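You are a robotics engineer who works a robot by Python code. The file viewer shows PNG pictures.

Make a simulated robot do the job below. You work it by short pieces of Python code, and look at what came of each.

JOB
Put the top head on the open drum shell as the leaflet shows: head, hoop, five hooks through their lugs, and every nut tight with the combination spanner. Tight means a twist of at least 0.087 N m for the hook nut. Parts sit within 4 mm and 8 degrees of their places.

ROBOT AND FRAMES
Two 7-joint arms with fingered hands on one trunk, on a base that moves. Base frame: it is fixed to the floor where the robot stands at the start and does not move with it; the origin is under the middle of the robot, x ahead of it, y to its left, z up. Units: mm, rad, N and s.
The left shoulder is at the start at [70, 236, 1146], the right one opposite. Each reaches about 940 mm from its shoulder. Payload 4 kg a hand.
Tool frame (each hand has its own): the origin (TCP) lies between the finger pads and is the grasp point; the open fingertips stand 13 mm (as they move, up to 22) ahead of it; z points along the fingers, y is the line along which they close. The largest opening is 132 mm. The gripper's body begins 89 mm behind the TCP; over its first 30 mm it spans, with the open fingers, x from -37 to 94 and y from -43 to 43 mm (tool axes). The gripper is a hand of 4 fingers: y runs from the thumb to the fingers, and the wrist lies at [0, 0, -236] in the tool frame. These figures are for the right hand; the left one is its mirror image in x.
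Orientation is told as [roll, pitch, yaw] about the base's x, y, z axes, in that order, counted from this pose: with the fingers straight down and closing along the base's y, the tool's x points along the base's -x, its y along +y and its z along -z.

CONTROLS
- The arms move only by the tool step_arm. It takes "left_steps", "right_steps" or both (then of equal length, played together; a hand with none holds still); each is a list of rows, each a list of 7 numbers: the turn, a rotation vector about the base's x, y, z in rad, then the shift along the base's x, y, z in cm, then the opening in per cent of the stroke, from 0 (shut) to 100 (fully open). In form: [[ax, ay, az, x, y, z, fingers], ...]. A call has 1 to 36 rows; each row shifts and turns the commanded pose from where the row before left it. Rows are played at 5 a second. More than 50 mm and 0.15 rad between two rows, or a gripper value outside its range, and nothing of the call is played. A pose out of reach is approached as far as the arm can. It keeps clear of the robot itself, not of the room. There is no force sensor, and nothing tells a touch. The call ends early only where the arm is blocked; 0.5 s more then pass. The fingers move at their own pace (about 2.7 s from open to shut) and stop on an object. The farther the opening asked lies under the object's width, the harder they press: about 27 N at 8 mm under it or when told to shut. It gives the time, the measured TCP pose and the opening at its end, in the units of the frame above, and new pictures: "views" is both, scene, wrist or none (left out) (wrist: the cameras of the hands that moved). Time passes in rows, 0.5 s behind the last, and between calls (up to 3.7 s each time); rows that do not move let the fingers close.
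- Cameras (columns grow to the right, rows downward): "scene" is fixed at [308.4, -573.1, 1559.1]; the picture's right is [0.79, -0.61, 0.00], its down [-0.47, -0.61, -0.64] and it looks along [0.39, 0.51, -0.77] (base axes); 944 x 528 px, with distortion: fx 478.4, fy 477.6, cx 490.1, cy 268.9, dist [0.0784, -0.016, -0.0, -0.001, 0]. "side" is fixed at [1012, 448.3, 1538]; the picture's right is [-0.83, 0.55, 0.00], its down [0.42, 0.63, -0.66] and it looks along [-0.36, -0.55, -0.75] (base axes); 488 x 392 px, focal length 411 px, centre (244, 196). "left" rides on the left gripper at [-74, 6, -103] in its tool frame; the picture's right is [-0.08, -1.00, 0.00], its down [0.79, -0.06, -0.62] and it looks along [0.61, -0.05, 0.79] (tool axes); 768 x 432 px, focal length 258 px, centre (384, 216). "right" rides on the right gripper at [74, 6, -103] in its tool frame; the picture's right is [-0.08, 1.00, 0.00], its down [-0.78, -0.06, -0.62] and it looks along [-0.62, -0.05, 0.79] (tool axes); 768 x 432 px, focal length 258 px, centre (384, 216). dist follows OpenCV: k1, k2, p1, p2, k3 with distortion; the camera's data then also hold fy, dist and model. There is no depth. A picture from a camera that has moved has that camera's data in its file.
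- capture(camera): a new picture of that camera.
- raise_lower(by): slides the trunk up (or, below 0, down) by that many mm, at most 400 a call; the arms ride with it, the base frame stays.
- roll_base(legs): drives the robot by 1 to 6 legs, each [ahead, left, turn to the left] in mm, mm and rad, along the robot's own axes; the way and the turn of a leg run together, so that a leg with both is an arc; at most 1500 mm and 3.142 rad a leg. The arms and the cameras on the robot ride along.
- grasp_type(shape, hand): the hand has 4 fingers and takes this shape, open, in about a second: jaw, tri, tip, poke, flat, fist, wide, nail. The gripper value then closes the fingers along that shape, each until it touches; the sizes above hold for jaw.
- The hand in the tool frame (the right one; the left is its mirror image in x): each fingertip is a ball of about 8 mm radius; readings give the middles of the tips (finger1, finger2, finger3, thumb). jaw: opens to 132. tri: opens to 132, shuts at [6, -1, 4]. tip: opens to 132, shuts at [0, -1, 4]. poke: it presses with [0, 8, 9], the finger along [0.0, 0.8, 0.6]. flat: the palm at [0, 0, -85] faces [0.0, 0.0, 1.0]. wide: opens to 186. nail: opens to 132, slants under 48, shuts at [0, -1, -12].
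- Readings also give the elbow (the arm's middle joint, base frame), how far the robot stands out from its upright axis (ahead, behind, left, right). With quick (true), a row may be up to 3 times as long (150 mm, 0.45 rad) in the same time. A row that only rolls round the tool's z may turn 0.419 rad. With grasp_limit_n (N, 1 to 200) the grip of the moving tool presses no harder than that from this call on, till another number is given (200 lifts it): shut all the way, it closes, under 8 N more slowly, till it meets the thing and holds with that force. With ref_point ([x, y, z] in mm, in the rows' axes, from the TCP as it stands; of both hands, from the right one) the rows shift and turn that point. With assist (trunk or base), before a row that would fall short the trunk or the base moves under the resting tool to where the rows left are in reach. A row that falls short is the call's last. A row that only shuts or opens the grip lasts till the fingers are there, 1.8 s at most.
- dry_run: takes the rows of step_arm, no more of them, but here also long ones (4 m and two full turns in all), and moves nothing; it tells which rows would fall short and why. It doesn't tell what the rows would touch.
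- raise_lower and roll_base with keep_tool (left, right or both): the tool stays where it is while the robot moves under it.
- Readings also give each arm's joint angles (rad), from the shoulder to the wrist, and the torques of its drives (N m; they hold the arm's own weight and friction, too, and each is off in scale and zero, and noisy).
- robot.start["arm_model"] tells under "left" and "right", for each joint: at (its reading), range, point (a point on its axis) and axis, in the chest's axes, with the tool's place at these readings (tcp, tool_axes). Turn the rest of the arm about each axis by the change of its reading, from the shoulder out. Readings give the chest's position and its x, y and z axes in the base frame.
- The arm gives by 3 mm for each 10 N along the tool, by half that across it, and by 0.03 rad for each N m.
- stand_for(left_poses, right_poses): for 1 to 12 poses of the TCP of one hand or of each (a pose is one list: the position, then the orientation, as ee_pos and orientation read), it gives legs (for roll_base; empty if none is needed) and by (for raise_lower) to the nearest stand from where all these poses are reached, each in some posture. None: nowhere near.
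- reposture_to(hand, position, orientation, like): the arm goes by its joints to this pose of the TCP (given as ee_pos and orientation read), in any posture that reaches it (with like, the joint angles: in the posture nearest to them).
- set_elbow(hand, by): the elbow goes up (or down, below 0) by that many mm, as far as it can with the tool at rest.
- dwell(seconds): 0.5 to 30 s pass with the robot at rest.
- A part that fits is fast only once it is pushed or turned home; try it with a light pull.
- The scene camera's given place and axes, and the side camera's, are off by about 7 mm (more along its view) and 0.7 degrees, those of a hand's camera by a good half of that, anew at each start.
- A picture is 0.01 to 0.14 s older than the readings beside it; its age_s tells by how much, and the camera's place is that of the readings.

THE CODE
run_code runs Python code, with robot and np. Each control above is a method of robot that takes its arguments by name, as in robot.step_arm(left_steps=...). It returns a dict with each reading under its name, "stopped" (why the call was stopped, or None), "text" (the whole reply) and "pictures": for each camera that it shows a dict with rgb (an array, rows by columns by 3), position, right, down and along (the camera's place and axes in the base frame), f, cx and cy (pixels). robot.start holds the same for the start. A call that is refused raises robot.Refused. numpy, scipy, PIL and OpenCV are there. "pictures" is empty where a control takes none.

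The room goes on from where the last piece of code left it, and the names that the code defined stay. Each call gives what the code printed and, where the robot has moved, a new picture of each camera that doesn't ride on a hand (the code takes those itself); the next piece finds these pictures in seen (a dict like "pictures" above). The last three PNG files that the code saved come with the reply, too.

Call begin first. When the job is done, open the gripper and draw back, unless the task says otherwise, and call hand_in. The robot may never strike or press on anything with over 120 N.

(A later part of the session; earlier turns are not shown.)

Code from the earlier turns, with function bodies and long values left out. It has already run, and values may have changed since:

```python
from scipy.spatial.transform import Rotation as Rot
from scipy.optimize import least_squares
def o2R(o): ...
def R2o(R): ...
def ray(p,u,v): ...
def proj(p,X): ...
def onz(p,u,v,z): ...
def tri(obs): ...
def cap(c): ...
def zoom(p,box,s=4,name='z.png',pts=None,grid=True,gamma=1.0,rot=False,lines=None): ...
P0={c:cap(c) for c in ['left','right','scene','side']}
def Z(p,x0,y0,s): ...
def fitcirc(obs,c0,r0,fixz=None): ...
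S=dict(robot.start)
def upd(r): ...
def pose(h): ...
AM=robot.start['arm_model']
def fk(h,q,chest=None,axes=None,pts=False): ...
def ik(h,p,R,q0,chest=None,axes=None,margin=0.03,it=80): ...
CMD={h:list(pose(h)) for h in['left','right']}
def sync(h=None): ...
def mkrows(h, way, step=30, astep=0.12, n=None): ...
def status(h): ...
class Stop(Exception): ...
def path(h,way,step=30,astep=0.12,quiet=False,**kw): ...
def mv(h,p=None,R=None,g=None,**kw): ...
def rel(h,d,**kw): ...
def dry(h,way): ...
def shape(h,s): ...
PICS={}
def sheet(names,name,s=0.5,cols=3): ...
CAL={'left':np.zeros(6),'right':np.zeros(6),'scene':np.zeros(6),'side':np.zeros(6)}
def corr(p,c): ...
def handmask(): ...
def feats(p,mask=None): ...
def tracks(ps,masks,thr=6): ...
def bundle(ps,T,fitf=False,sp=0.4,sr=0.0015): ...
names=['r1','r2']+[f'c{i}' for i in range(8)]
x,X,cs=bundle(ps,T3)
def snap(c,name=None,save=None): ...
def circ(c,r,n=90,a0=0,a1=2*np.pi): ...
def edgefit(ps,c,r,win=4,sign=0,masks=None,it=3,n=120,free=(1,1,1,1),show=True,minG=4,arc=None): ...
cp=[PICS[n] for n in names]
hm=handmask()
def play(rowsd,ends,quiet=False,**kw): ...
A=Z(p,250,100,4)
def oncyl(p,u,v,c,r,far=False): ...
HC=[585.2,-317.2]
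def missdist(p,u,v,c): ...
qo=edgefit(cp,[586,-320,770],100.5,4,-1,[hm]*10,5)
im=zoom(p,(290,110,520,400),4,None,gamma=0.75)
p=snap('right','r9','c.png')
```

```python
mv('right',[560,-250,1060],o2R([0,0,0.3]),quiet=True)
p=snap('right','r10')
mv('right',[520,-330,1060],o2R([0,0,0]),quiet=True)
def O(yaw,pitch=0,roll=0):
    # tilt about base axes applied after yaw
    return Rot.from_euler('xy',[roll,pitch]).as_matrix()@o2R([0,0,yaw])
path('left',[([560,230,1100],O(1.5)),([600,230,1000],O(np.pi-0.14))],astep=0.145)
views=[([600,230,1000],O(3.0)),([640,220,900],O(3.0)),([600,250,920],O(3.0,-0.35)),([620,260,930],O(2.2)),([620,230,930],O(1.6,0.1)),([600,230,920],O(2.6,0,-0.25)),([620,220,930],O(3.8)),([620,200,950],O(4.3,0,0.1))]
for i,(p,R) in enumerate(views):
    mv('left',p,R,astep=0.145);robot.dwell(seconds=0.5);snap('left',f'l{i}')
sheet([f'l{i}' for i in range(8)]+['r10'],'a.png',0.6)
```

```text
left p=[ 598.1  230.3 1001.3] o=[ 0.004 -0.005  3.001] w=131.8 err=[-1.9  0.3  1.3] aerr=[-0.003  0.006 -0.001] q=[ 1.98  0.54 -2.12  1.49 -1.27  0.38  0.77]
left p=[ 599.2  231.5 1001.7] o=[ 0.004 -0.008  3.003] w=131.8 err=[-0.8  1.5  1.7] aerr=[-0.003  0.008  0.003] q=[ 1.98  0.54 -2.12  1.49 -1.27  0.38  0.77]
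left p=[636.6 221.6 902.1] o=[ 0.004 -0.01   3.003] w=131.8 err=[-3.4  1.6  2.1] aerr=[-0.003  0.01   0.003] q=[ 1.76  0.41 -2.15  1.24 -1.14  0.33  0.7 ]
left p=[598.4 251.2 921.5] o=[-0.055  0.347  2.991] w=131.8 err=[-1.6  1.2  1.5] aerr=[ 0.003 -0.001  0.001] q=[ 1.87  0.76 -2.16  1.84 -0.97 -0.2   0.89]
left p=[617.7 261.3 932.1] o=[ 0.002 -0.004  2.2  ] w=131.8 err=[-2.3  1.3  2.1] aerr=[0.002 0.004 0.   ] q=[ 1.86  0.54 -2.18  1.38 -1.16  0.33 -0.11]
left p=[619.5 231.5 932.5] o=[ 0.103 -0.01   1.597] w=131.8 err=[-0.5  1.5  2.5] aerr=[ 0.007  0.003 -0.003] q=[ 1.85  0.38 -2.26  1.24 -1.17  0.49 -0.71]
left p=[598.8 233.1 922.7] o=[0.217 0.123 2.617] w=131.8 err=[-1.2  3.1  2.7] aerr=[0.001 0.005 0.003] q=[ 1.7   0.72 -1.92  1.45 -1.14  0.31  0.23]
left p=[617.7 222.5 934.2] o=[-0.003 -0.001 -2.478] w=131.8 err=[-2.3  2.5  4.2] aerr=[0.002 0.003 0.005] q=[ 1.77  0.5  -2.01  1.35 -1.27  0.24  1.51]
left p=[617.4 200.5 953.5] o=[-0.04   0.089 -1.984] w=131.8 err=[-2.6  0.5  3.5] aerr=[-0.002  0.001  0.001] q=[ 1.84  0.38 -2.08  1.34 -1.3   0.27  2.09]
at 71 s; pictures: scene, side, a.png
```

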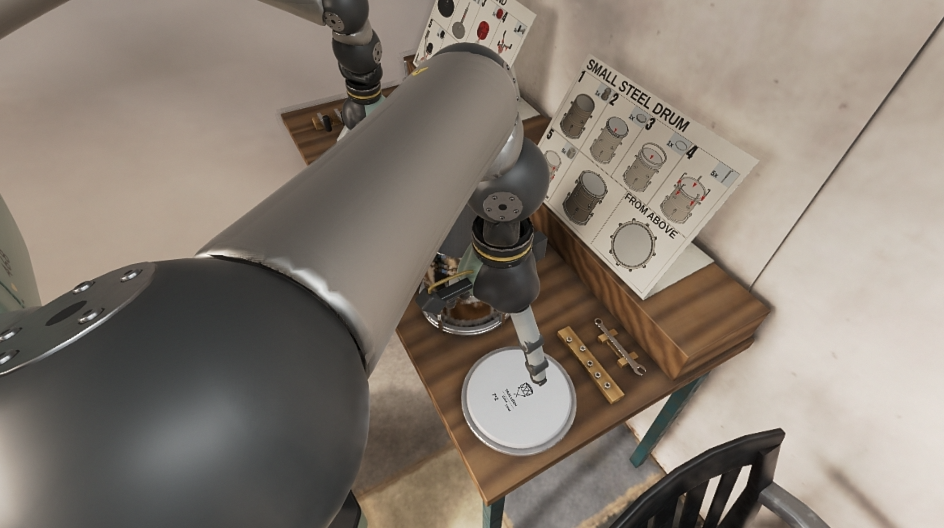

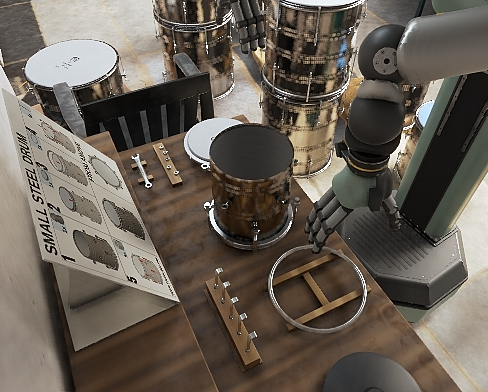

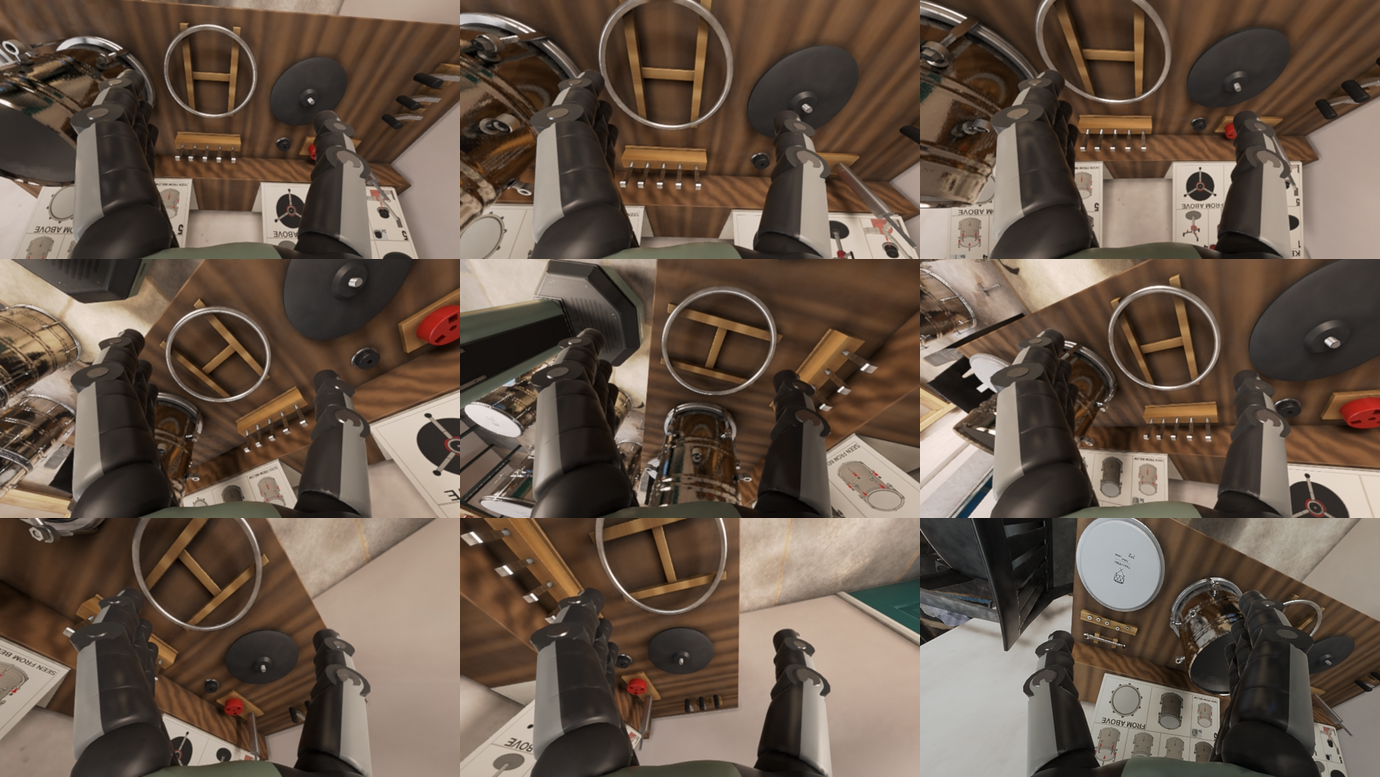

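```python
ln=[f'l{i}' for i in range(8)]
ps=[dict(PICS[n]['raw']) for n in ln];hml=handmask()[:,::-1].copy()
T=tracks(ps,[hml]*8);T3=[t for t in T if len(t)>=3]
xl,Xl,csl=bundle(ps,T3);print(xl[9:].reshape(-1,6))
CAL['left']=xl[:6].copy()
for n,c in zip(ln,csl):
    c['cx'],c['cy']=383.5,215.5;PICS[n].update(c)
lp=[PICS[n] for n in ln]
ho=edgefit(lp,[640,170,760],100,7,-1,[hml]*8,6)
hi=edgefit(lp,[*ho[:3]],ho[3]-7,3,1,[hml]*8,6)
rim=edgefit([PICS['r8'],PICS['r9']],[648,-65,962],87,7,1,[hm]*2,6)
zoom(PICS['l1'],(220,0,480,340),3.5,'a.png',pts=np.r_[circ(ho,ho[3],40),circ(hi,hi[3],40)])
zoom(PICS['r8'],(270,0,550,260),3.5,'b.png',pts=circ(rim,rim[3],40),gamma=0.6)
zoom(PICS['r9'],(270,0,550,260),3.5,'c.png',pts=circ(rim,rim[3],40),gamma=0.6)
```

```text
cal [-4.329  1.587  5.639 -0.006  0.     0.004 -0.    -0.5   -0.5  ] sd [0.445 0.847 1.138 0.001 0.003 0.003 0.    0.001 0.001] med err 0.22114802071433814 178
[[-0.281 -0.575 -0.473  0.001 -0.001 -0.   ]
 [-0.284  0.196 -0.432 -0.     0.001  0.   ]
 [ 0.039 -0.088 -0.179  0.    -0.     0.   ]
 [ 0.388  0.074 -0.102  0.    -0.001 -0.   ]
 [-0.021 -0.065 -0.105 -0.    -0.     0.001]
 [ 0.068  0.052  0.786 -0.    -0.001  0.001]
 [-0.202  0.22   0.582 -0.     0.    -0.001]
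 [ 0.265  0.197 -0.039 -0.001  0.001  0.   ]]
circle [649.997 181.797 761.879  99.713] n 596 med 0.6152026896792862
circle [653.376 181.947 758.486  94.54 ] n 850 med 0.44146801565177896
circle [656.169 -63.425 959.637  87.193] n 168 med 0.3720078625541561
at 71 s; pictures: a.png, b.png, c.png
```

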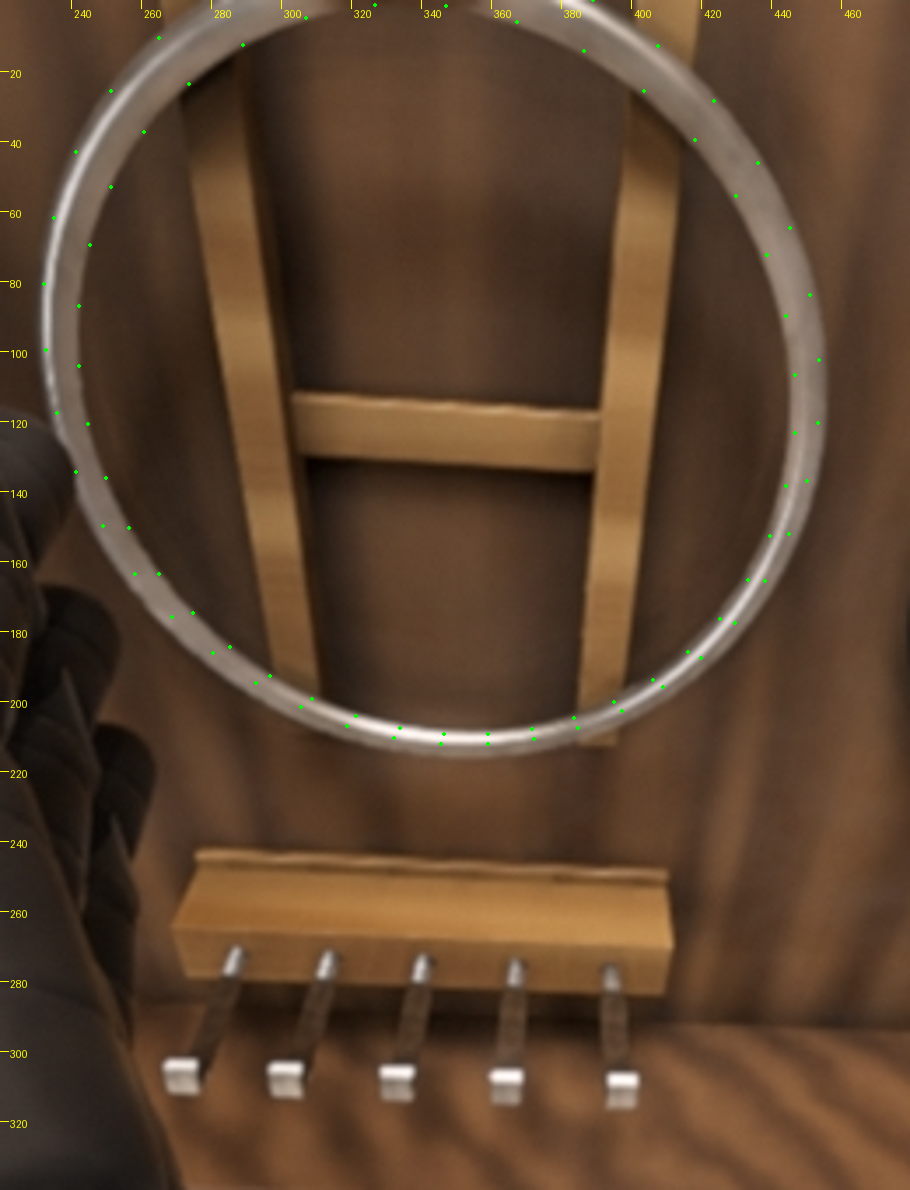

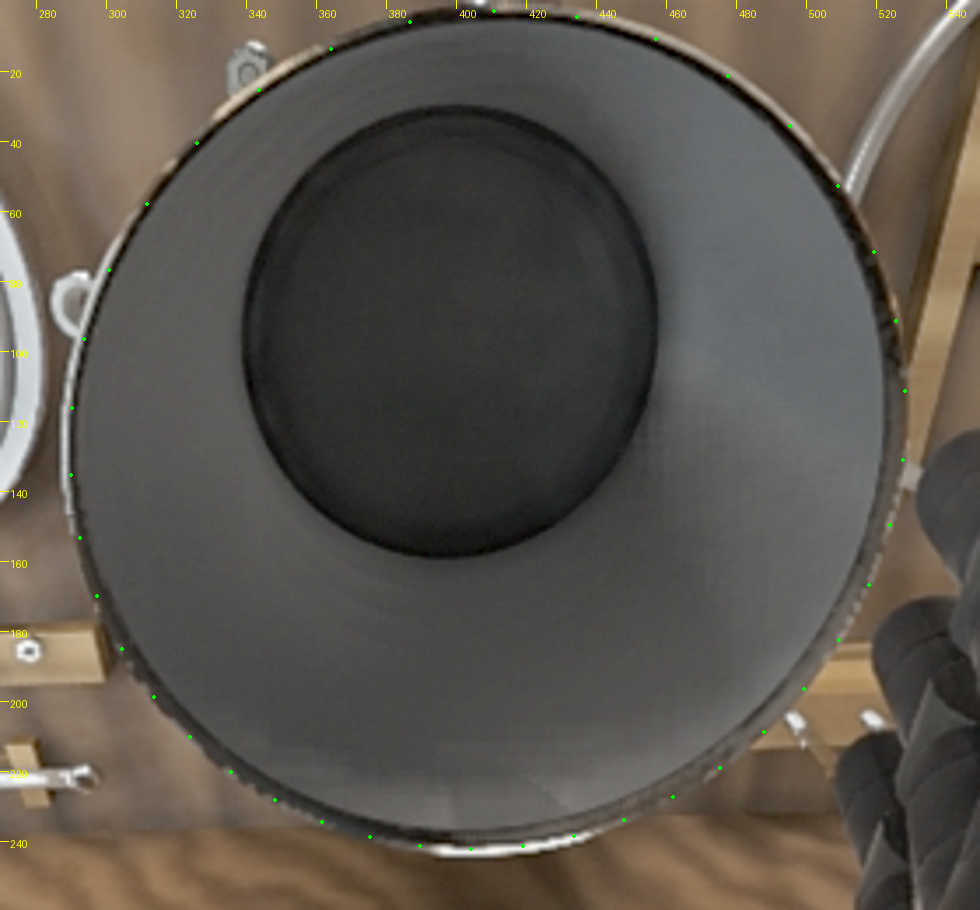

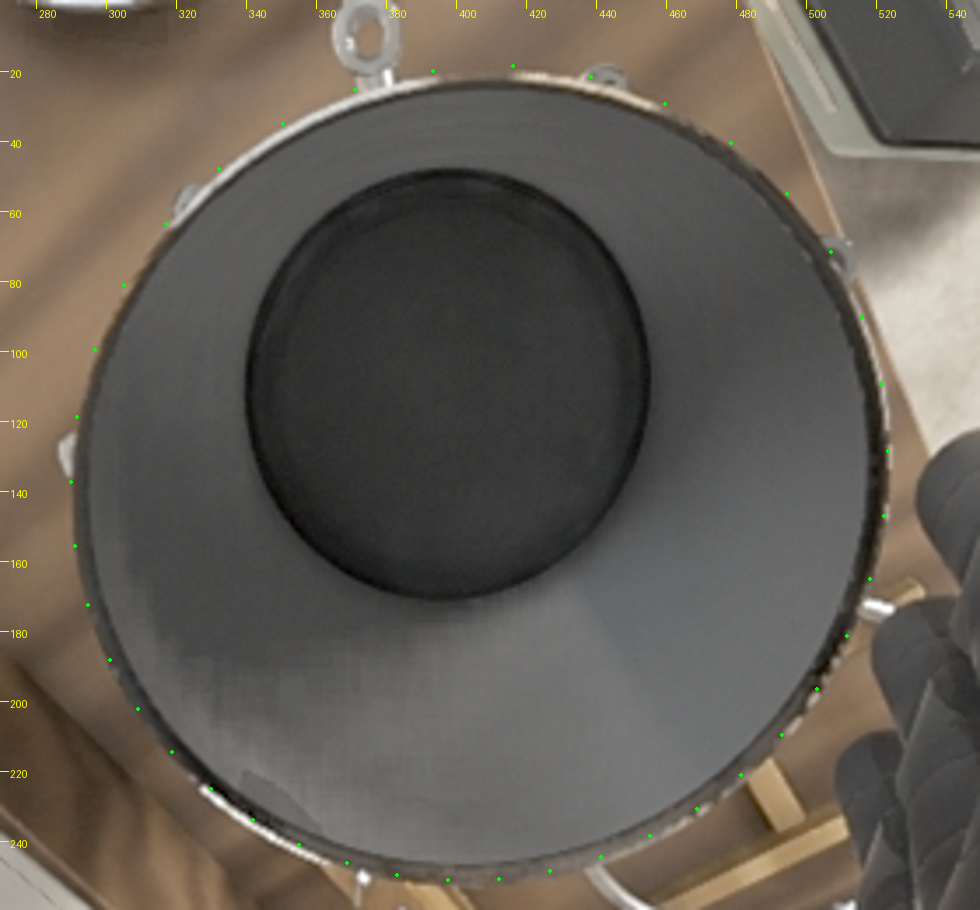

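```python
A=Z(PICS['r8'],270,0,3.5);B=Z(PICS['r9'],270,0,3.5)
obs=[A(*u) for u in[(62,410),(909,420),(480,858),(510,4),(180,155),(820,150),(190,730),(790,722)]]+[B(*u) for u in[(73,480),(890,445),(500,72),(460,882),(205,210),(760,160),(200,792),(780,748)]]
print(fitcirc(obs,[656,-63,960],88))
zoom(PICS['r6'],(280,90,540,370),4,'a.png',gamma=0.8,pts=circ([656,-63,959],88,40))
zoom(PICS['l4'],(280,220,520,432),4,'b.png',gamma=0.8,pts=circ([656,-63,959],88,40))
zoom(PICS['r10'],(380,80,580,320),4,'c.png',gamma=0.8,pts=circ([656,-63,959],88,40))
```

```text
(array([655.761, -62.79 , 963.478,  86.28 ]), array([ 2. , -0.8,  1.3,  0.7,  0.8,  0.1, -2.1,  1.2,  0. , -0.9, -0.3, -1.6, -2.2,  0.5,  1.5, -0.4]))
at 71 s; pictures: a.png, b.png, c.png
```

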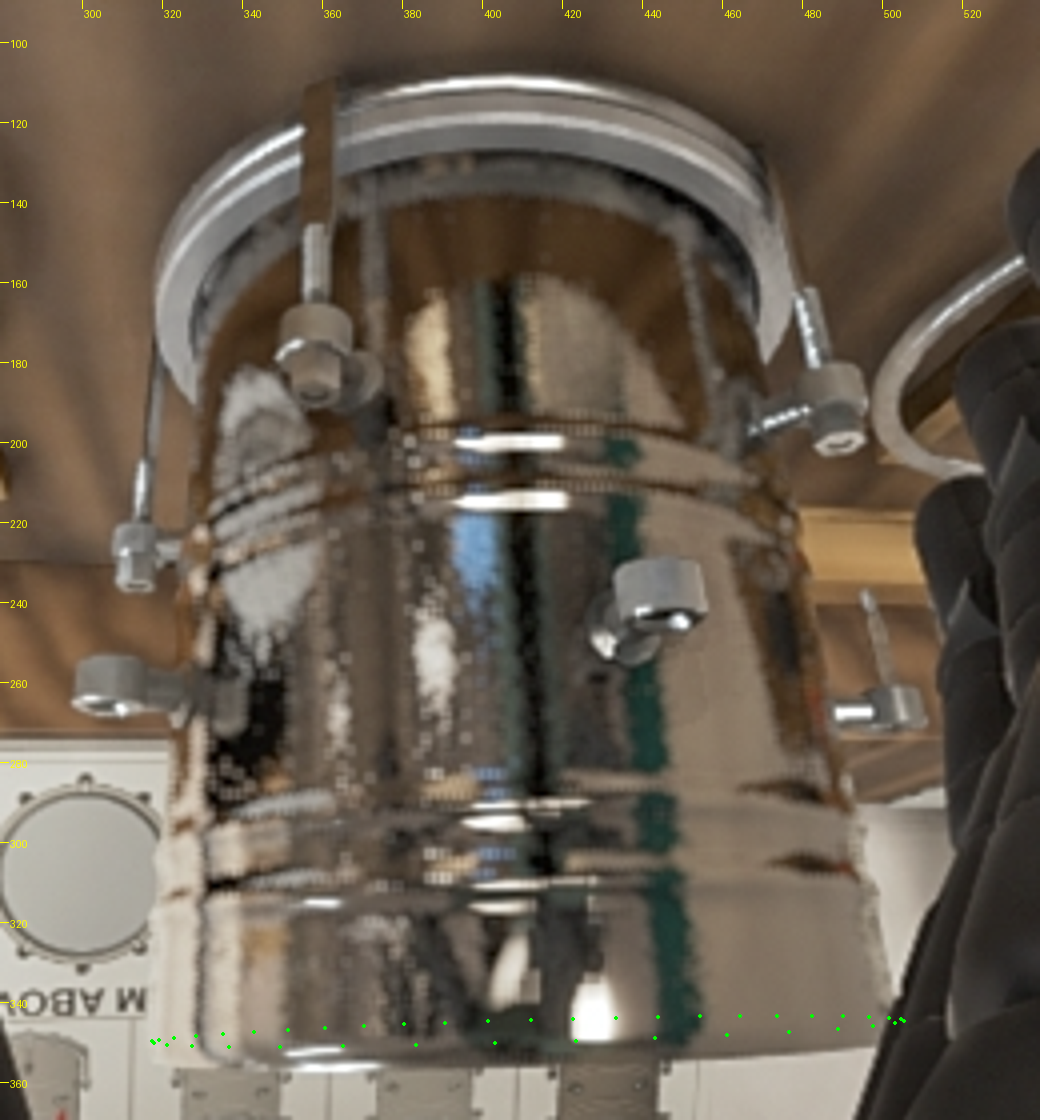

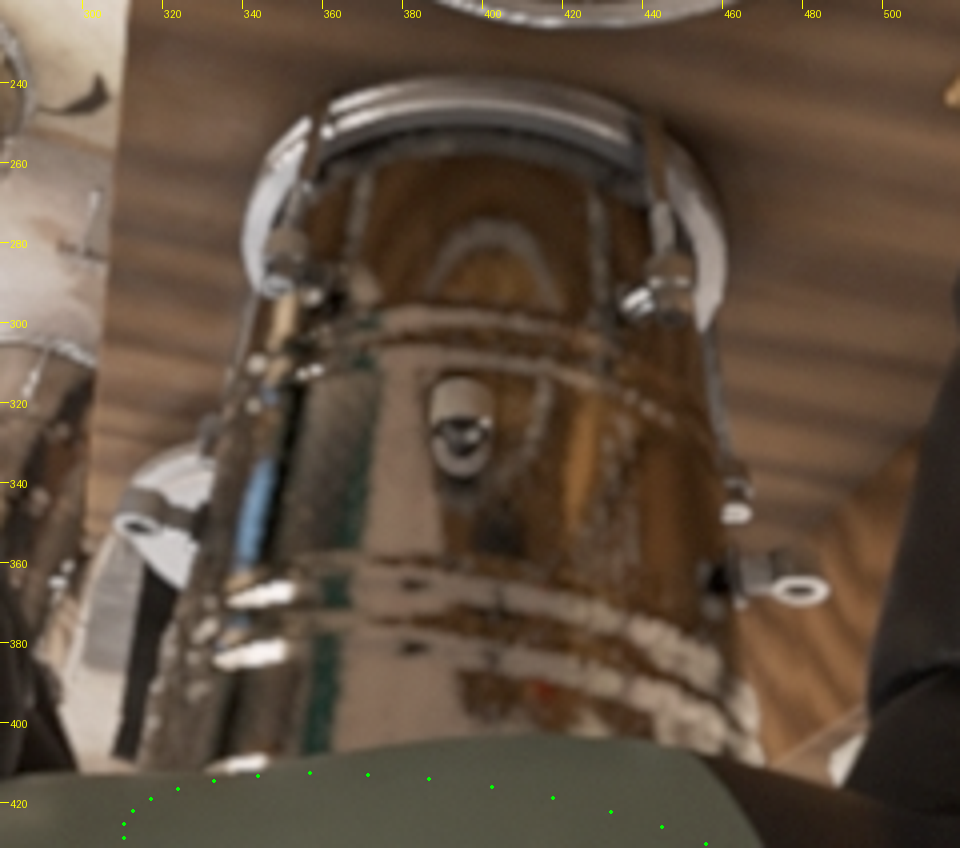

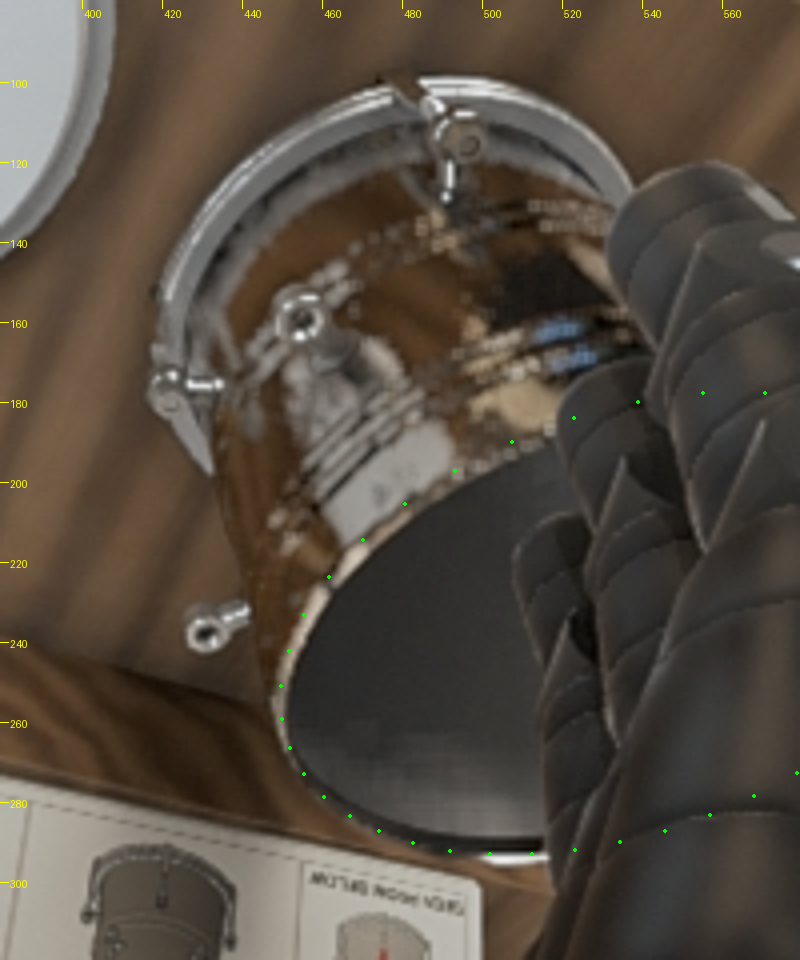

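```python
rn=['r5','r6','r7','r8','r9','r10']
# unit transform back to raw for earlier pics
def uncorr(p,c):
    q=dict(p);M2=np.array([p['right'],p['down'],p['along']]).T;M=M2@Rot.from_rotvec(c[3:6]).as_matrix().T
    q['position']=np.array(p['position'])-M@c[:3];q['right'],q['down'],q['along']=M.T;q['cx']=384;q['cy']=216;return q
for i,n in enumerate(names):
    if 'raw' not in PICS[n]: PICS[n]['raw']=uncorr(PICS[n],x[:6]+x[9+6*i:15+6*i])
an=names+['r4']+rn
ps=[PICS[n]['raw'] for n in an]
T=tracks(ps,[hm]*len(ps));T3=[t for t in T if len(t)>=3]
xr,Xr,csr=bundle(ps,T3,sp=1.0,sr=0.004);print(np.c_[xr[9:].reshape(-1,6)[:,:3],1000*xr[9:].reshape(-1,6)[:,3:],[sum(o[0]==i for t in T3 for o in t) for i in range(len(ps))]].round(1))
```

```text
cal [-0.852  1.882  3.4   -0.004 -0.    -0.004  0.    -0.5   -0.5  ] sd [0.492 0.782 1.028 0.002 0.002 0.002 0.    0.001 0.001] med err 0.1319890542131219 631
[[ -0.4  -0.5   0.9   0.5   0.9  -0.8 309. ]
 [  0.6   1.3   0.1   1.2   0.2  -0.9  57. ]
 [  0.7  -0.    0.2   0.1   1.   -1.  324. ]
 [  0.7  -0.7  -0.7  -0.1  -0.2   0.4 175. ]
 [ -0.8   0.4   0.3   0.5   0.5   1.8 128. ]
 [ -0.1  -0.1  -0.1   0.1  -0.4  -0.8 218. ]
 [ -0.6  -0.4  -0.   -5.2  -0.6  -0.4 135. ]
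 [ -0.5   0.   -0.4   1.5   0.1   1.  196. ]
 [  0.6  -0.4  -0.   -1.2   0.3   0.6 307. ]
 [  0.7  -0.6   0.6   0.7  -0.7  -1.9 239. ]
 [ -1.5   0.8  -0.7   0.6   0.1  -2.8  39. ]
 [  0.5   0.3   0.3   1.2  -2.1   1.   27. ]
 [  1.2   0.1   1.   -1.4  -0.8   2.9  32. ]
 [ -1.1  -0.3  -0.5   0.6   1.3  -3.1  18. ]
 [ -0.6   0.1   0.7  -1.    2.8   0.5  85. ]
 [  0.2  -0.1  -0.5  -0.6  -2.1   1.6  55. ]
 [  0.4   0.2  -0.9   1.6  -0.4   0.9 209. ]]
at 71 s; pictures: none, as the robot has not moved
```

```python
CAL['right']=(xr[:6]+x[:6])/2
for n,c in zip(an,csr):
    PICS[n].update({k:c[k] for k in('position','right','down','along')});PICS[n]['cx'],PICS[n]['cy']=383.5,215.5
r6=Z(PICS['r6'],280,90,4);l4=Z(PICS['l4'],280,220,4);r10=Z(PICS['r10'],380,80,4);r9=Z(PICS['r9'],270,0,3.5);r8=Z(PICS['r8'],270,0,3.5);r7=Z(PICS['r7'],290,110,4)
# lug index k: angle = a0+72k ; 0 front(167),1(-121),2(-49),3(23),4(95); top face centres
LO=[(0,r6(663,610)),(1,r6(110,703)),(4,r6(897,722)),(0,l4(140,523)),(4,l4(461,434)),(3,l4(800,590)),(1,r10(301,319)),(2,r10(206,634)),(1,r9(367,35)),(1,r8(85,303))]
RO=[r8(*u) for u in[(62,410),(909,420),(480,858),(510,4),(180,155),(820,150),(190,730),(790,722)]]+[r9(*u) for u in[(73,480),(890,445),(500,72),(460,882),(205,210),(760,160),(200,792),(780,748)]]+[r10(272,700),r10(500,863),r10(330,795),r10(400,505)]
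def lugp(q,k): return np.array([q[0]+q[3]*np.cos(q[4]+k*2*np.pi/5),q[1]+q[3]*np.sin(q[4]+k*2*np.pi/5),q[2]])
def f(q):
    return np.r_[np.concatenate([proj(o[0],lugp(q,k))[0]-o[1:] for k,o in LO]),[np.hypot(*(onz(*o,q[5])[:2]-q[:2]))-q[6] for o in RO]]
s=least_squares(f,[656,-63,900,107,2.92,963,87]);DQ=s.x;print(DQ,np.degrees(DQ[4]),s.fun.round(1))
for k in range(5):print(k,lugp(DQ,k))
print('rim top',oncyl(*r6(600,1063),DQ[:2],87),oncyl(*r6(330,1070),DQ[:2],87))
c=DQ[:2];R_=DQ[3]
for nm,u in[('hook bottom',(395,102)),('hoop/flange',(440,160)),('flange top',(440,200)),('strap end',(403,328)),('lug bot',(415,466)),('lug top',(415,530)),('nut top',(420,588))]:print(nm,oncyl(*r7(*u),c,{'lug bot':R_+7,'lug top':R_+7,'nut top':R_+5,'hoop/flange':100.5,'flange top':100.5}.get(nm,R_+1)))
print('widths',[np.linalg.norm(oncyl(*r7(a,v),c,R_)-oncyl(*r7(b,v),c,R_)) for a,b,v in[(374,424,200),(388,426,440),(366,468,500),(382,458,560)]])
print('lug z',oncyl(*r7(825,871),c,R_+6),oncyl(*r7(830,944),c,R_+6))
```

```text
[656.331 -62.417 888.398 106.843   2.946 960.159  87.83 ] 168.80522698567853 [-0.1  0.3 -0.1 -0.7 -0.2 -0.3 -0.1  1.2  1.3 -1.1  1.1  0.2  0.8  0.3  0.7 -0.3 -0.1 -0.5  0.3  1.3  1.4 -1.3  2.1 -0.6 -0.3 -0.9 -2.   1.6 -0.6 -0.4 -0.5
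 -1.3 -2.8  0.7  1.3  0.3  2.3  2.3 -3.3  2.2]
0 [551.521 -41.674 888.398]
1 [ 604.215 -155.688  888.398]
2 [ 728.931 -140.805  888.398]
3 [753.316 -17.593 888.398]
4 [643.67   43.673 888.398]
rim top [569.444 -57.971 962.268] [ 579.928 -104.03   962.443]
hook bottom [ 559.292 -109.467  744.378]
hoop/flange [562.445 -98.275 751.905]
flange top [562.638 -98.776 760.791]
strap end [ 559.6   -110.097  790.866]
lug bot [ 554.084 -112.476  817.577]
lug top [ 554.317 -112.949  827.851]
nut top [ 555.911 -111.66   836.412]
widths [np.float64(9.04518934883325), np.float64(6.284733952375868), np.float64(16.56810611622348), np.float64(12.082058265561805)]
lug z [544.463 -47.614 879.492] [544.223 -49.554 889.575]
at 71 s; pictures: none, as the robot has not moved
```

```python
mv('left',[560,200,1050],O(3.0),quiet=True)
mv('right',[520,-330,1060],O(0),quiet=True)
def grip(h,g,n=1,**kw):
    r=play({h:[[0,0,0,0,0,0,g]]*n},{h:(CMD[h][0],CMD[h][1],g)},True,**kw);return r
L=[]
for sh in['tip','nail','tri','jaw']:
    shape('right',sh)
    for g in[100,40,20,9,0]:
        if g<100:grip('right',g,2)
        print(sh,g,S['right_grip_width'],S['right_fingertips'])
        if g==9:L.append(snap('right'))
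for sh in['poke','flat','fist']:
    shape('right',sh);print(sh,S['right_grip_width'],S['right_fingertips'])
    if sh!='fist':L.append(snap('right'))
shape('right','jaw')
sheet(L,'a.png',0.75,2)
```

```text
tip 100 132.0 [[23.0, 99.3, -11.3], [0.1, 74.1, 4.8], [-22.8, 98.2, -9.0], [0.1, -76.3, 3.7]]
tip 40 52.2 [[22.9, 99.3, -9.0], [0.1, 33.5, 4.8], [-22.5, 100.9, -11.0], [-0.4, -35.2, 4.5]]
tip 20 25.8 [[22.4, 101.6, -12.6], [0.0, 20.5, 4.9], [-22.8, 102.9, -11.2], [0.1, -21.6, 2.2]]
tip 9 12.4 [[22.4, 101.6, -12.6], [-0.4, 13.0, 4.4], [-22.7, 99.1, -8.6], [-0.2, -15.1, 3.0]]
tip 0 0.0 [[22.9, 95.4, -6.7], [0.4, 3.9, 4.0], [-23.1, 95.4, -5.0], [0.0, -7.0, 2.0]]
nail 100 132.1 [[23.3, 103.6, -11.8], [-0.3, 69.3, 6.8], [-23.4, 102.1, -12.1], [0.3, -70.4, 6.3]]
nail 40 52.4 [[23.3, 103.6, -11.8], [-0.5, 34.8, -7.5], [-22.6, 98.1, -7.5], [0.3, -36.0, -8.4]]
nail 20 23.9 [[23.3, 102.1, -12.1], [-0.8, 19.9, -11.4], [-22.6, 101.1, -10.2], [-0.3, -23.8, -12.2]]
nail 9 11.4 [[22.8, 100.3, -9.6], [-0.2, 14.3, -11.0], [-23.9, 101.9, -12.3], [0.7, -16.5, -14.0]]
nail 0 0.0 [[22.8, 95.9, -6.1], [-0.3, 3.0, -11.6], [-23.1, 97.3, -8.5], [0.1, -7.7, -12.7]]
tri 100 130.7 [[23.2, 74.5, 4.1], [0.5, 66.4, 6.8], [-23.3, 103.2, -12.3], [0.2, -72.4, 5.1]]
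tri 40 52.5 [[23.0, 33.9, 5.5], [0.4, 33.6, 4.9], [-22.7, 102.0, -12.6], [0.4, -36.1, 4.3]]
tri 20 27.4 [[22.9, 21.5, 5.1], [0.6, 21.4, 4.9], [-23.3, 98.6, -9.1], [0.5, -21.8, 3.0]]
tri 9 12.4 [[23.5, 14.5, 4.5], [-0.5, 13.3, 5.2], [-23.3, 101.3, -11.9], [-0.4, -15.1, 2.7]]
tri 0 0.1 [[22.8, -7.7, -1.9], [-0.4, 8.1, 6.3], [-23.9, 97.1, -7.3], [0.1, -2.0, 0.7]]
jaw 100 132.1 [[22.5, 67.0, 7.8], [0.3, 67.5, 7.2], [-22.2, 73.8, 4.6], [0.5, -67.7, 7.5]]
jaw 40 52.5 [[22.9, 34.1, 5.5], [1.1, 34.0, 5.0], [-22.9, 34.0, 4.5], [-0.3, -36.0, 4.2]]
jaw 20 26.8 [[23.1, 21.9, 5.5], [-0.3, 20.8, 5.5], [-22.7, 21.0, 5.8], [-0.1, -21.7, 3.6]]
jaw 9 10.1 [[22.8, 13.4, 5.6], [-0.3, 13.6, 4.7], [-23.8, 13.0, 5.4], [-0.3, -12.0, 3.1]]
jaw 0 0.0 [[23.0, -7.6, 0.0], [0.1, 9.2, 6.9], [-23.6, -6.7, -0.5], [-0.5, -1.6, 1.3]]
poke 0.0 [[22.9, 10.5, -31.7], [0.1, 9.0, -31.9], [-23.1, 9.7, -29.7], [1.4, 3.9, 4.1]]
flat 126.0 [[22.5, 10.7, 13.8], [0.2, 30.8, 16.2], [-22.6, 10.2, 14.1], [0.2, 21.0, 1.7]]
fist 0.0 [[23.3, -40.5, -99.9], [-0.8, -0.1, 7.9], [-23.1, -39.9, -101.7], [-0.4, -8.0, 1.0]]
at 110 s; pictures: scene, side, a.png
```

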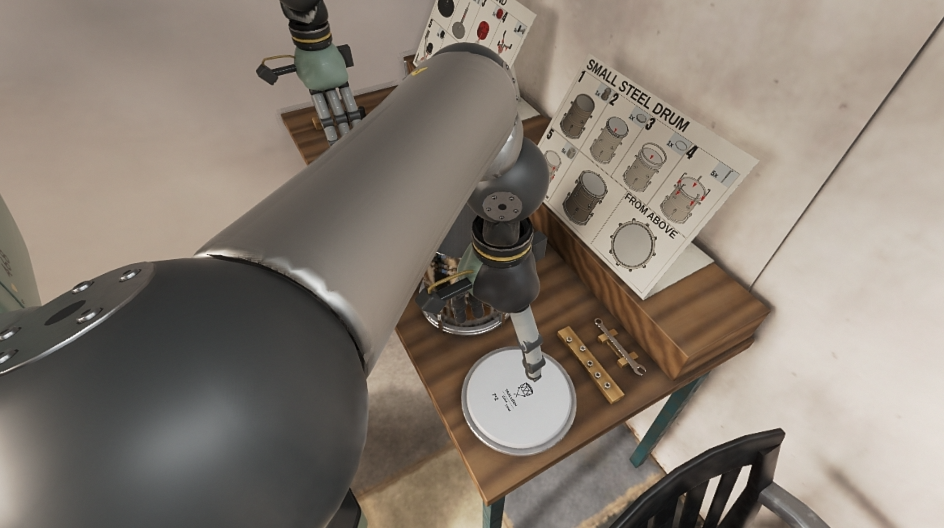

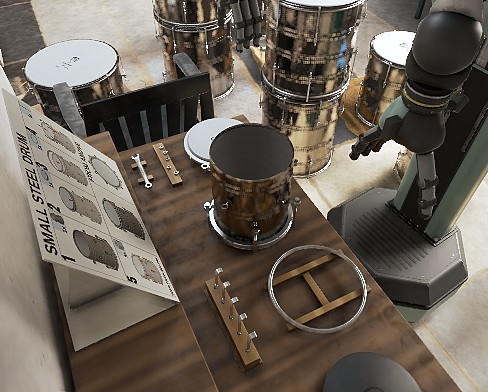

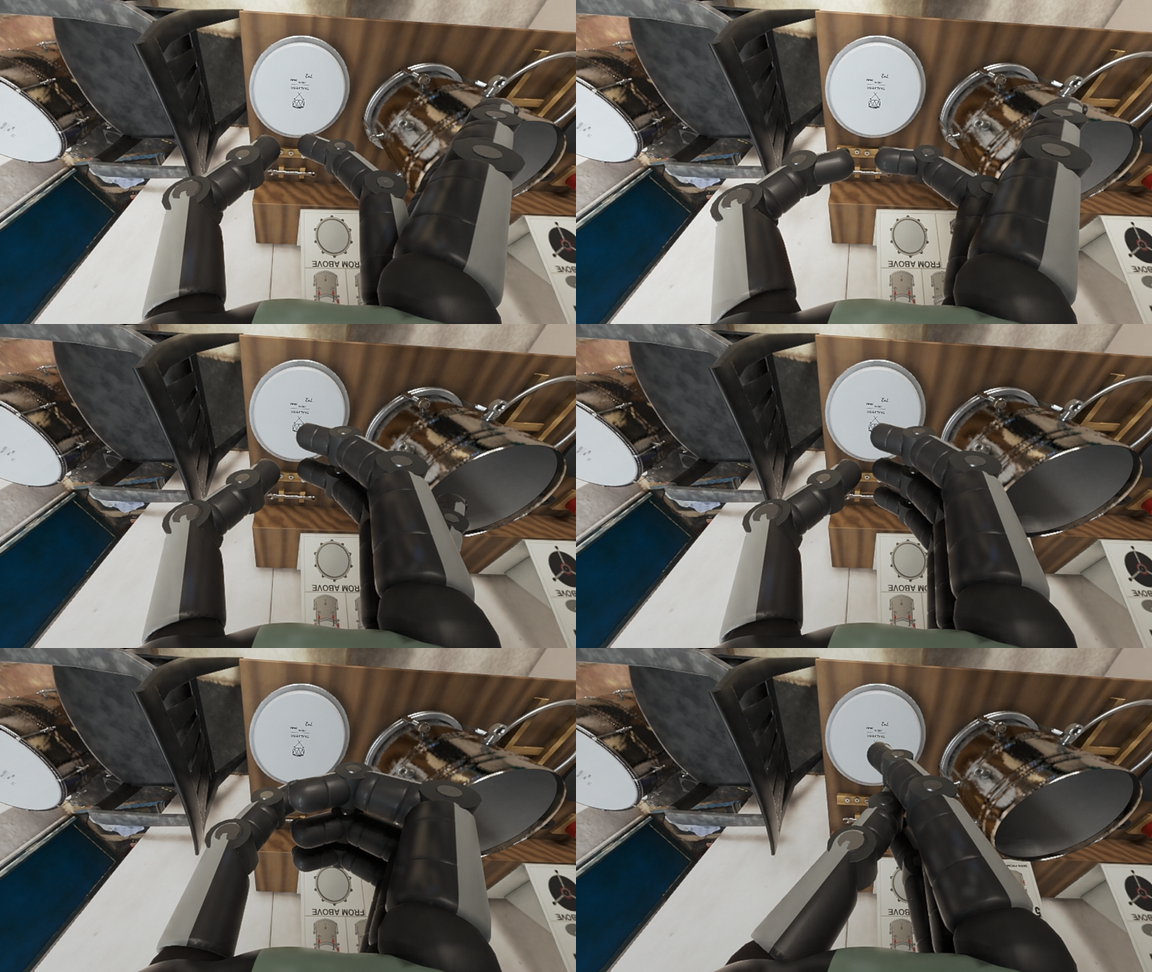

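```python
r=upd(robot.dwell(seconds=1));print(S['right_fingertips'])
print(tri([(P0['scene'],783,430),(PICS['r8'],125,283)]))
print(tri([(P0['side'],208,72),(PICS['r4'],115,329)]))
zoom(PICS['r10'],(0,0,400,300),2.5,'a.png',gamma=0.7)
zoom(PICS['r1'],(0,0,400,300),2.5,'b.png',gamma=0.7)
def pairpose(c,phiL,d,z):
    u=np.array([np.cos(phiL),np.sin(phiL),0]);c=np.array([c[0],c[1],z])
    return {'left':(c+d*u,O(phiL)),'right':(c-d*u,O(phiL))}
ph=np.radians(140)
PL=[pairpose([585.5,-317.5],ph,93.5,771),pairpose([585.5,-317.5],ph,93.5,1000),pairpose(DQ[:2],ph,93.5,1000),pairpose(DQ[:2],ph,93.5,950)]
def pl(pp):return [float(v) for v in [*pp[0],*R2o(pp[1])]]
r=robot.stand_for(left_poses=[pl(p['left']) for p in PL],right_poses=[pl(p['right']) for p in PL]);print(r['text'])
print(S['chest position'])
```

```text
[[22.7, 73.3, 5.8], [-0.3, 74.0, 5.9], [-23.9, 72.8, 4.8], [0.5, -75.1, 3.9]]
(array([ 859.419, -610.474,  815.485]), [array([ 3.3, -3.6]), array([-0.5, -4. ])])
(array([ 472.582, -573.74 ,  817.38 ]), [array([-0.1,  0.4]), array([-1.4,  1.3])])
legs: [[150.0, -75.0, 0.0]]
by: 0.0
[4.3, -1.1, 1270.2]
at 111 s; pictures: scene, side, a.png, b.png
```

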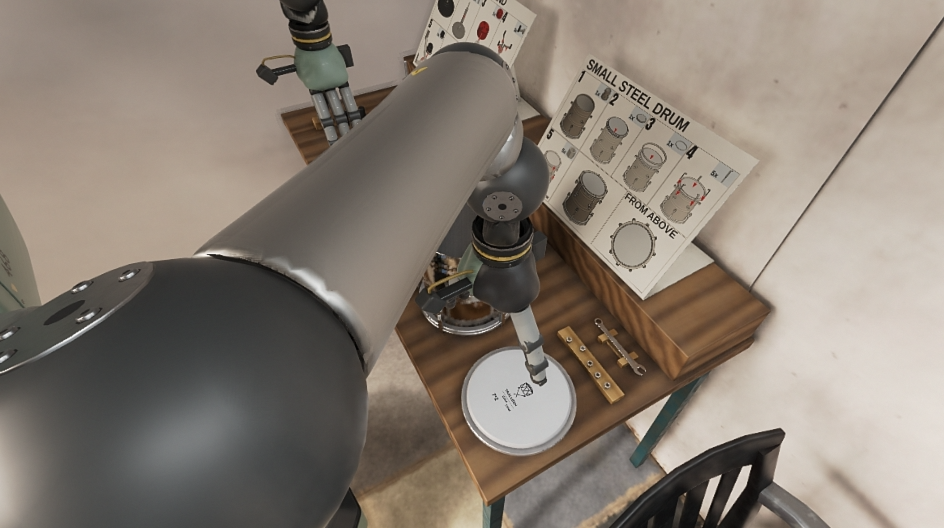

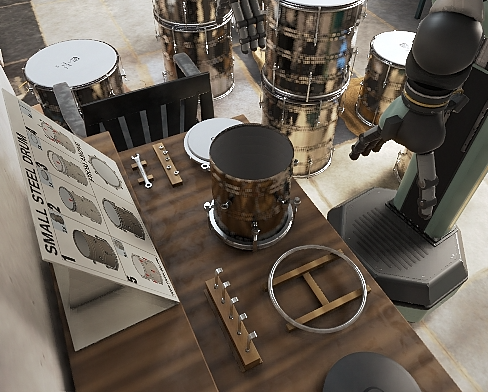

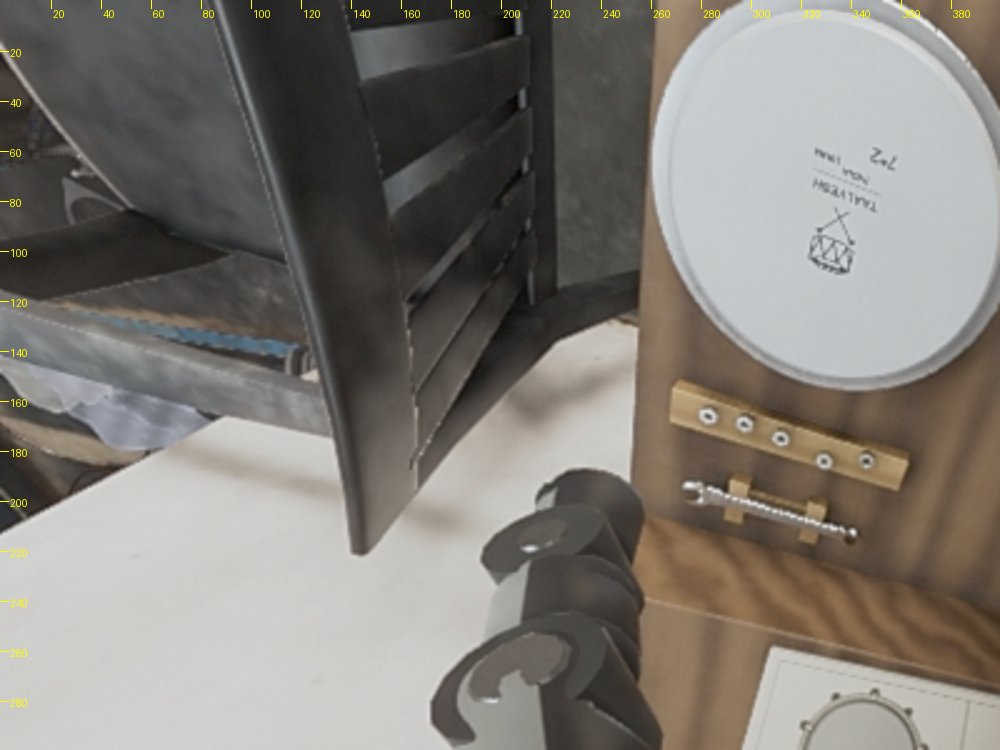

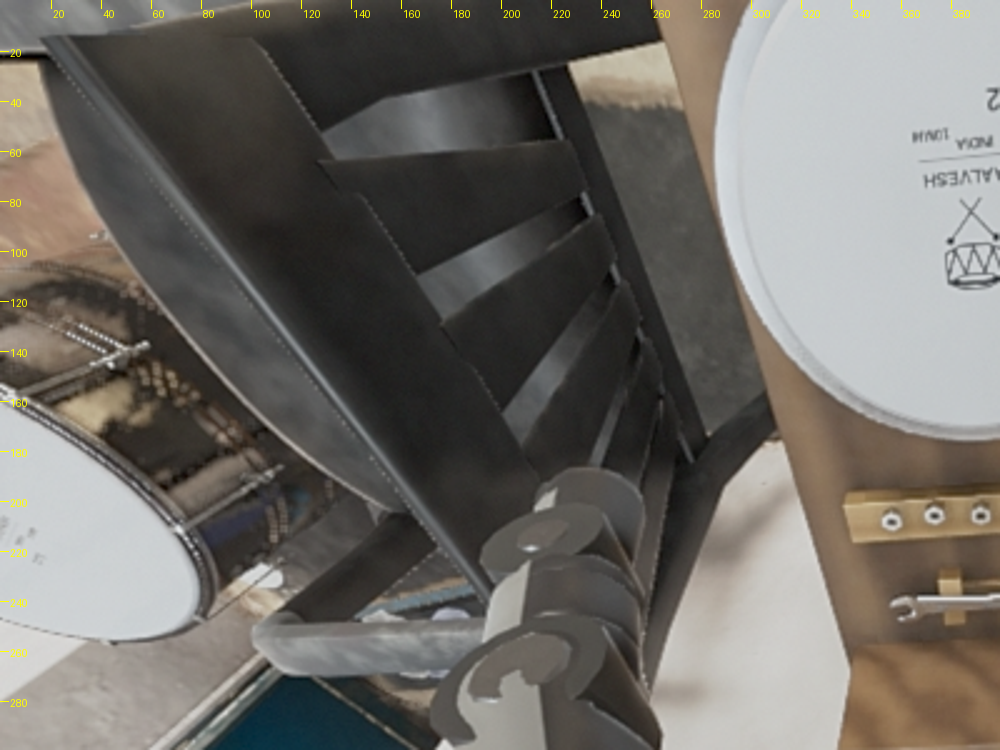

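```python
def chest_of(bx,by,hd,z):
    Rz=Rot.from_euler('z',hd).as_matrix();return np.array([bx,by,z])+Rz@[7,-3,0],Rz.T
def ikm(h,p,R,q0,chest=None,axes=None,it=60):
    rg=np.array(AM[h]['range']);mid=rg.mean(1);half=(rg[:,1]-rg[:,0])/2;q=np.array(q0,float)
    for k in range(it):
        t,Rt,P,AX=fk(h,q,chest,axes,True)
        e=np.r_[(p-t)/300,Rot.from_matrix(R@Rt.T).as_rotvec()]
        J=np.vstack([np.cross(AX,t-P).T/300,AX.T]);Jp=J.T@np.linalg.inv(J@J.T+2e-3*np.eye(6))
        m=half-np.abs(q-mid);gr=-np.sign(q-mid)*np.exp(-np.maximum(m,-0.1)/0.15)*0.15
        nv=np.linalg.svd(J)[2][-1];dn=nv*(nv@gr)*(k<it-6)
        dq=Jp@e+dn;n=np.abs(dq).max()
        if n>0.3:dq*=0.3/n
        q=q+dq
        if n<2e-3:break
    m=half-np.abs(q-mid)
    return q,(m.min() if np.linalg.norm(e)<0.01 else -1),int(m.argmin())+1
QS={'left':np.array([1.9,.5,-2.1,1.4,-1.1,.4,0.]),'right':np.array([1.9,.5,-2.1,1.4,-1.1,.4,0.])}
def score(h,poses,b,q0=None):
    c,ax=chest_of(*b);q=QS[h] if q0 is None else q0;out=[]
    for p,R in poses:
        q,m,j=ikm(h,p,R,q,c,ax);out.append((round(m,2),j))
        if m==-1:q=QS[h] if q0 is None else q0
    return out
res=[]
for bx in[60,110,160]:
  for by in[-60,-120,-180]:
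    for hd in[0,0.25]:
      for z in[1200,1300,1380]:
        sc_={h:score(h,[p[h] for p in PL],(bx,by,hd,z)) for h in['left','right']}
        res.append((min(m for h in sc_ for m,j in sc_[h]),(bx,by,hd,z),sc_))
res.sort(key=lambda r:-r[0])
for r in res[:8]:print(r[0],r[1],{h:[(float(m),j) for m,j in v] for h,v in r[2].items()})
```

```text
0.26 (160, -180, 0, 1200) {'left': [(0.3, 2), (0.39, 2), (0.29, 4), (0.28, 4)], 'right': [(0.39, 3), (0.29, 5), (0.26, 2), (0.27, 2)]}
0.26 (160, -180, 0, 1300) {'left': [(0.29, 2), (0.33, 2), (0.3, 4), (0.34, 4)], 'right': [(0.44, 3), (0.32, 5), (0.28, 2), (0.26, 2)]}
0.24 (160, -180, 0, 1380) {'left': [(0.3, 2), (0.3, 2), (0.37, 3), (0.39, 3)], 'right': [(0.46, 3), (0.34, 5), (0.27, 2), (0.24, 2)]}
0.17 (110, -120, 0, 1200) {'left': [(0.17, 2), (0.22, 2), (0.38, 5), (0.38, 3)], 'right': [(0.4, 3), (0.24, 5), (0.31, 5), (0.33, 2)]}
0.16 (160, -120, 0, 1380) {'left': [(0.16, 2), (0.16, 2), (0.39, 5), (0.39, 3)], 'right': [(0.47, 3), (0.32, 5), (0.35, 5), (0.41, 5)]}
0.15 (110, -120, 0, 1300) {'left': [(0.15, 2), (0.19, 2), (0.39, 5), (0.38, 3)], 'right': [(0.45, 3), (0.29, 5), (0.32, 5), (0.34, 2)]}
0.15 (110, -180, 0, 1300) {'left': [(0.29, 2), (0.35, 2), (0.35, 3), (0.36, 3)], 'right': [(0.44, 3), (0.32, 5), (0.17, 2), (0.15, 2)]}
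0.15 (160, -120, 0, 1200) {'left': [(0.15, 2), (0.23, 2), (0.34, 4), (0.33, 4)], 'right': [(0.4, 3), (0.24, 5), (0.36, 5), (0.4, 3)]}
at 111 s; pictures: none, as the robot has not moved
```

```python
r=upd(robot.roll_base(legs=[[150,-150,0]]));sync();print(r['stopped'],S['robot x, y, heading'],status('left'),status('right'))
shape('left','tip');shape('right','tip')
ph=np.radians(140);HC=np.array([585.5,-317.5])
pp=pairpose(HC,ph,93.5,1000)
mv('right',pp['right'][0]+[20,-20,0],pp['right'][1],astep=0.145)
path('left',[([560,-60,1070],O(ph)),(pp['left'][0]+[-20,20,50],None)])
robot.dwell(seconds=0.5)
a=snap('left','h1l');b=snap('right','h1r')
zoom(a,(184,0,584,300),2.5,'a.png',pts=np.r_[circ([*HC,770],100.5,40),circ([*HC,780.5],90.7,40)])
zoom(b,(184,0,584,300),2.5,'b.png',pts=np.r_[circ([*HC,770],100.5,40),circ([*HC,780.5],90.7,40)])
```

```text
None [152.0, -149.7, -0.004] left p=[ 709.1   51.  1052.9] o=[ 0.    -0.006  3.   ] w=131.8 err=[0. 0. 0.] aerr=[0. 0. 0.] q=[ 2.14  0.54 -2.14  1.69 -1.26  0.45  0.94] right p=[ 670.2 -480.8 1062.6] o=[ 0.     0.    -0.002] w=131.6 err=[0. 0. 0.] aerr=[0. 0. 0.] q=[ 2.29  0.85 -2.26  1.81 -1.34  0.4   0.86]
right p=[ 676.7 -396.3 1000.5] o=[ 0.004 -0.003  2.445] w=132.1 err=[-0.4  1.3  0.5] aerr=[-0.001  0.005  0.002] q=[ 2.14  0.67 -2.26  1.85 -1.15  0.34 -1.35]
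left p=[ 492.6 -237.1 1050.5] o=[-0.001  0.     2.441] w=131.9 err=[-1.3  0.3  0.5] aerr=[ 0.001 -0.001 -0.002] q=[ 2.14 -0.04 -1.75  1.99 -1.14  0.43  1.38]
at 123 s; pictures: scene, side, a.png, b.png
```

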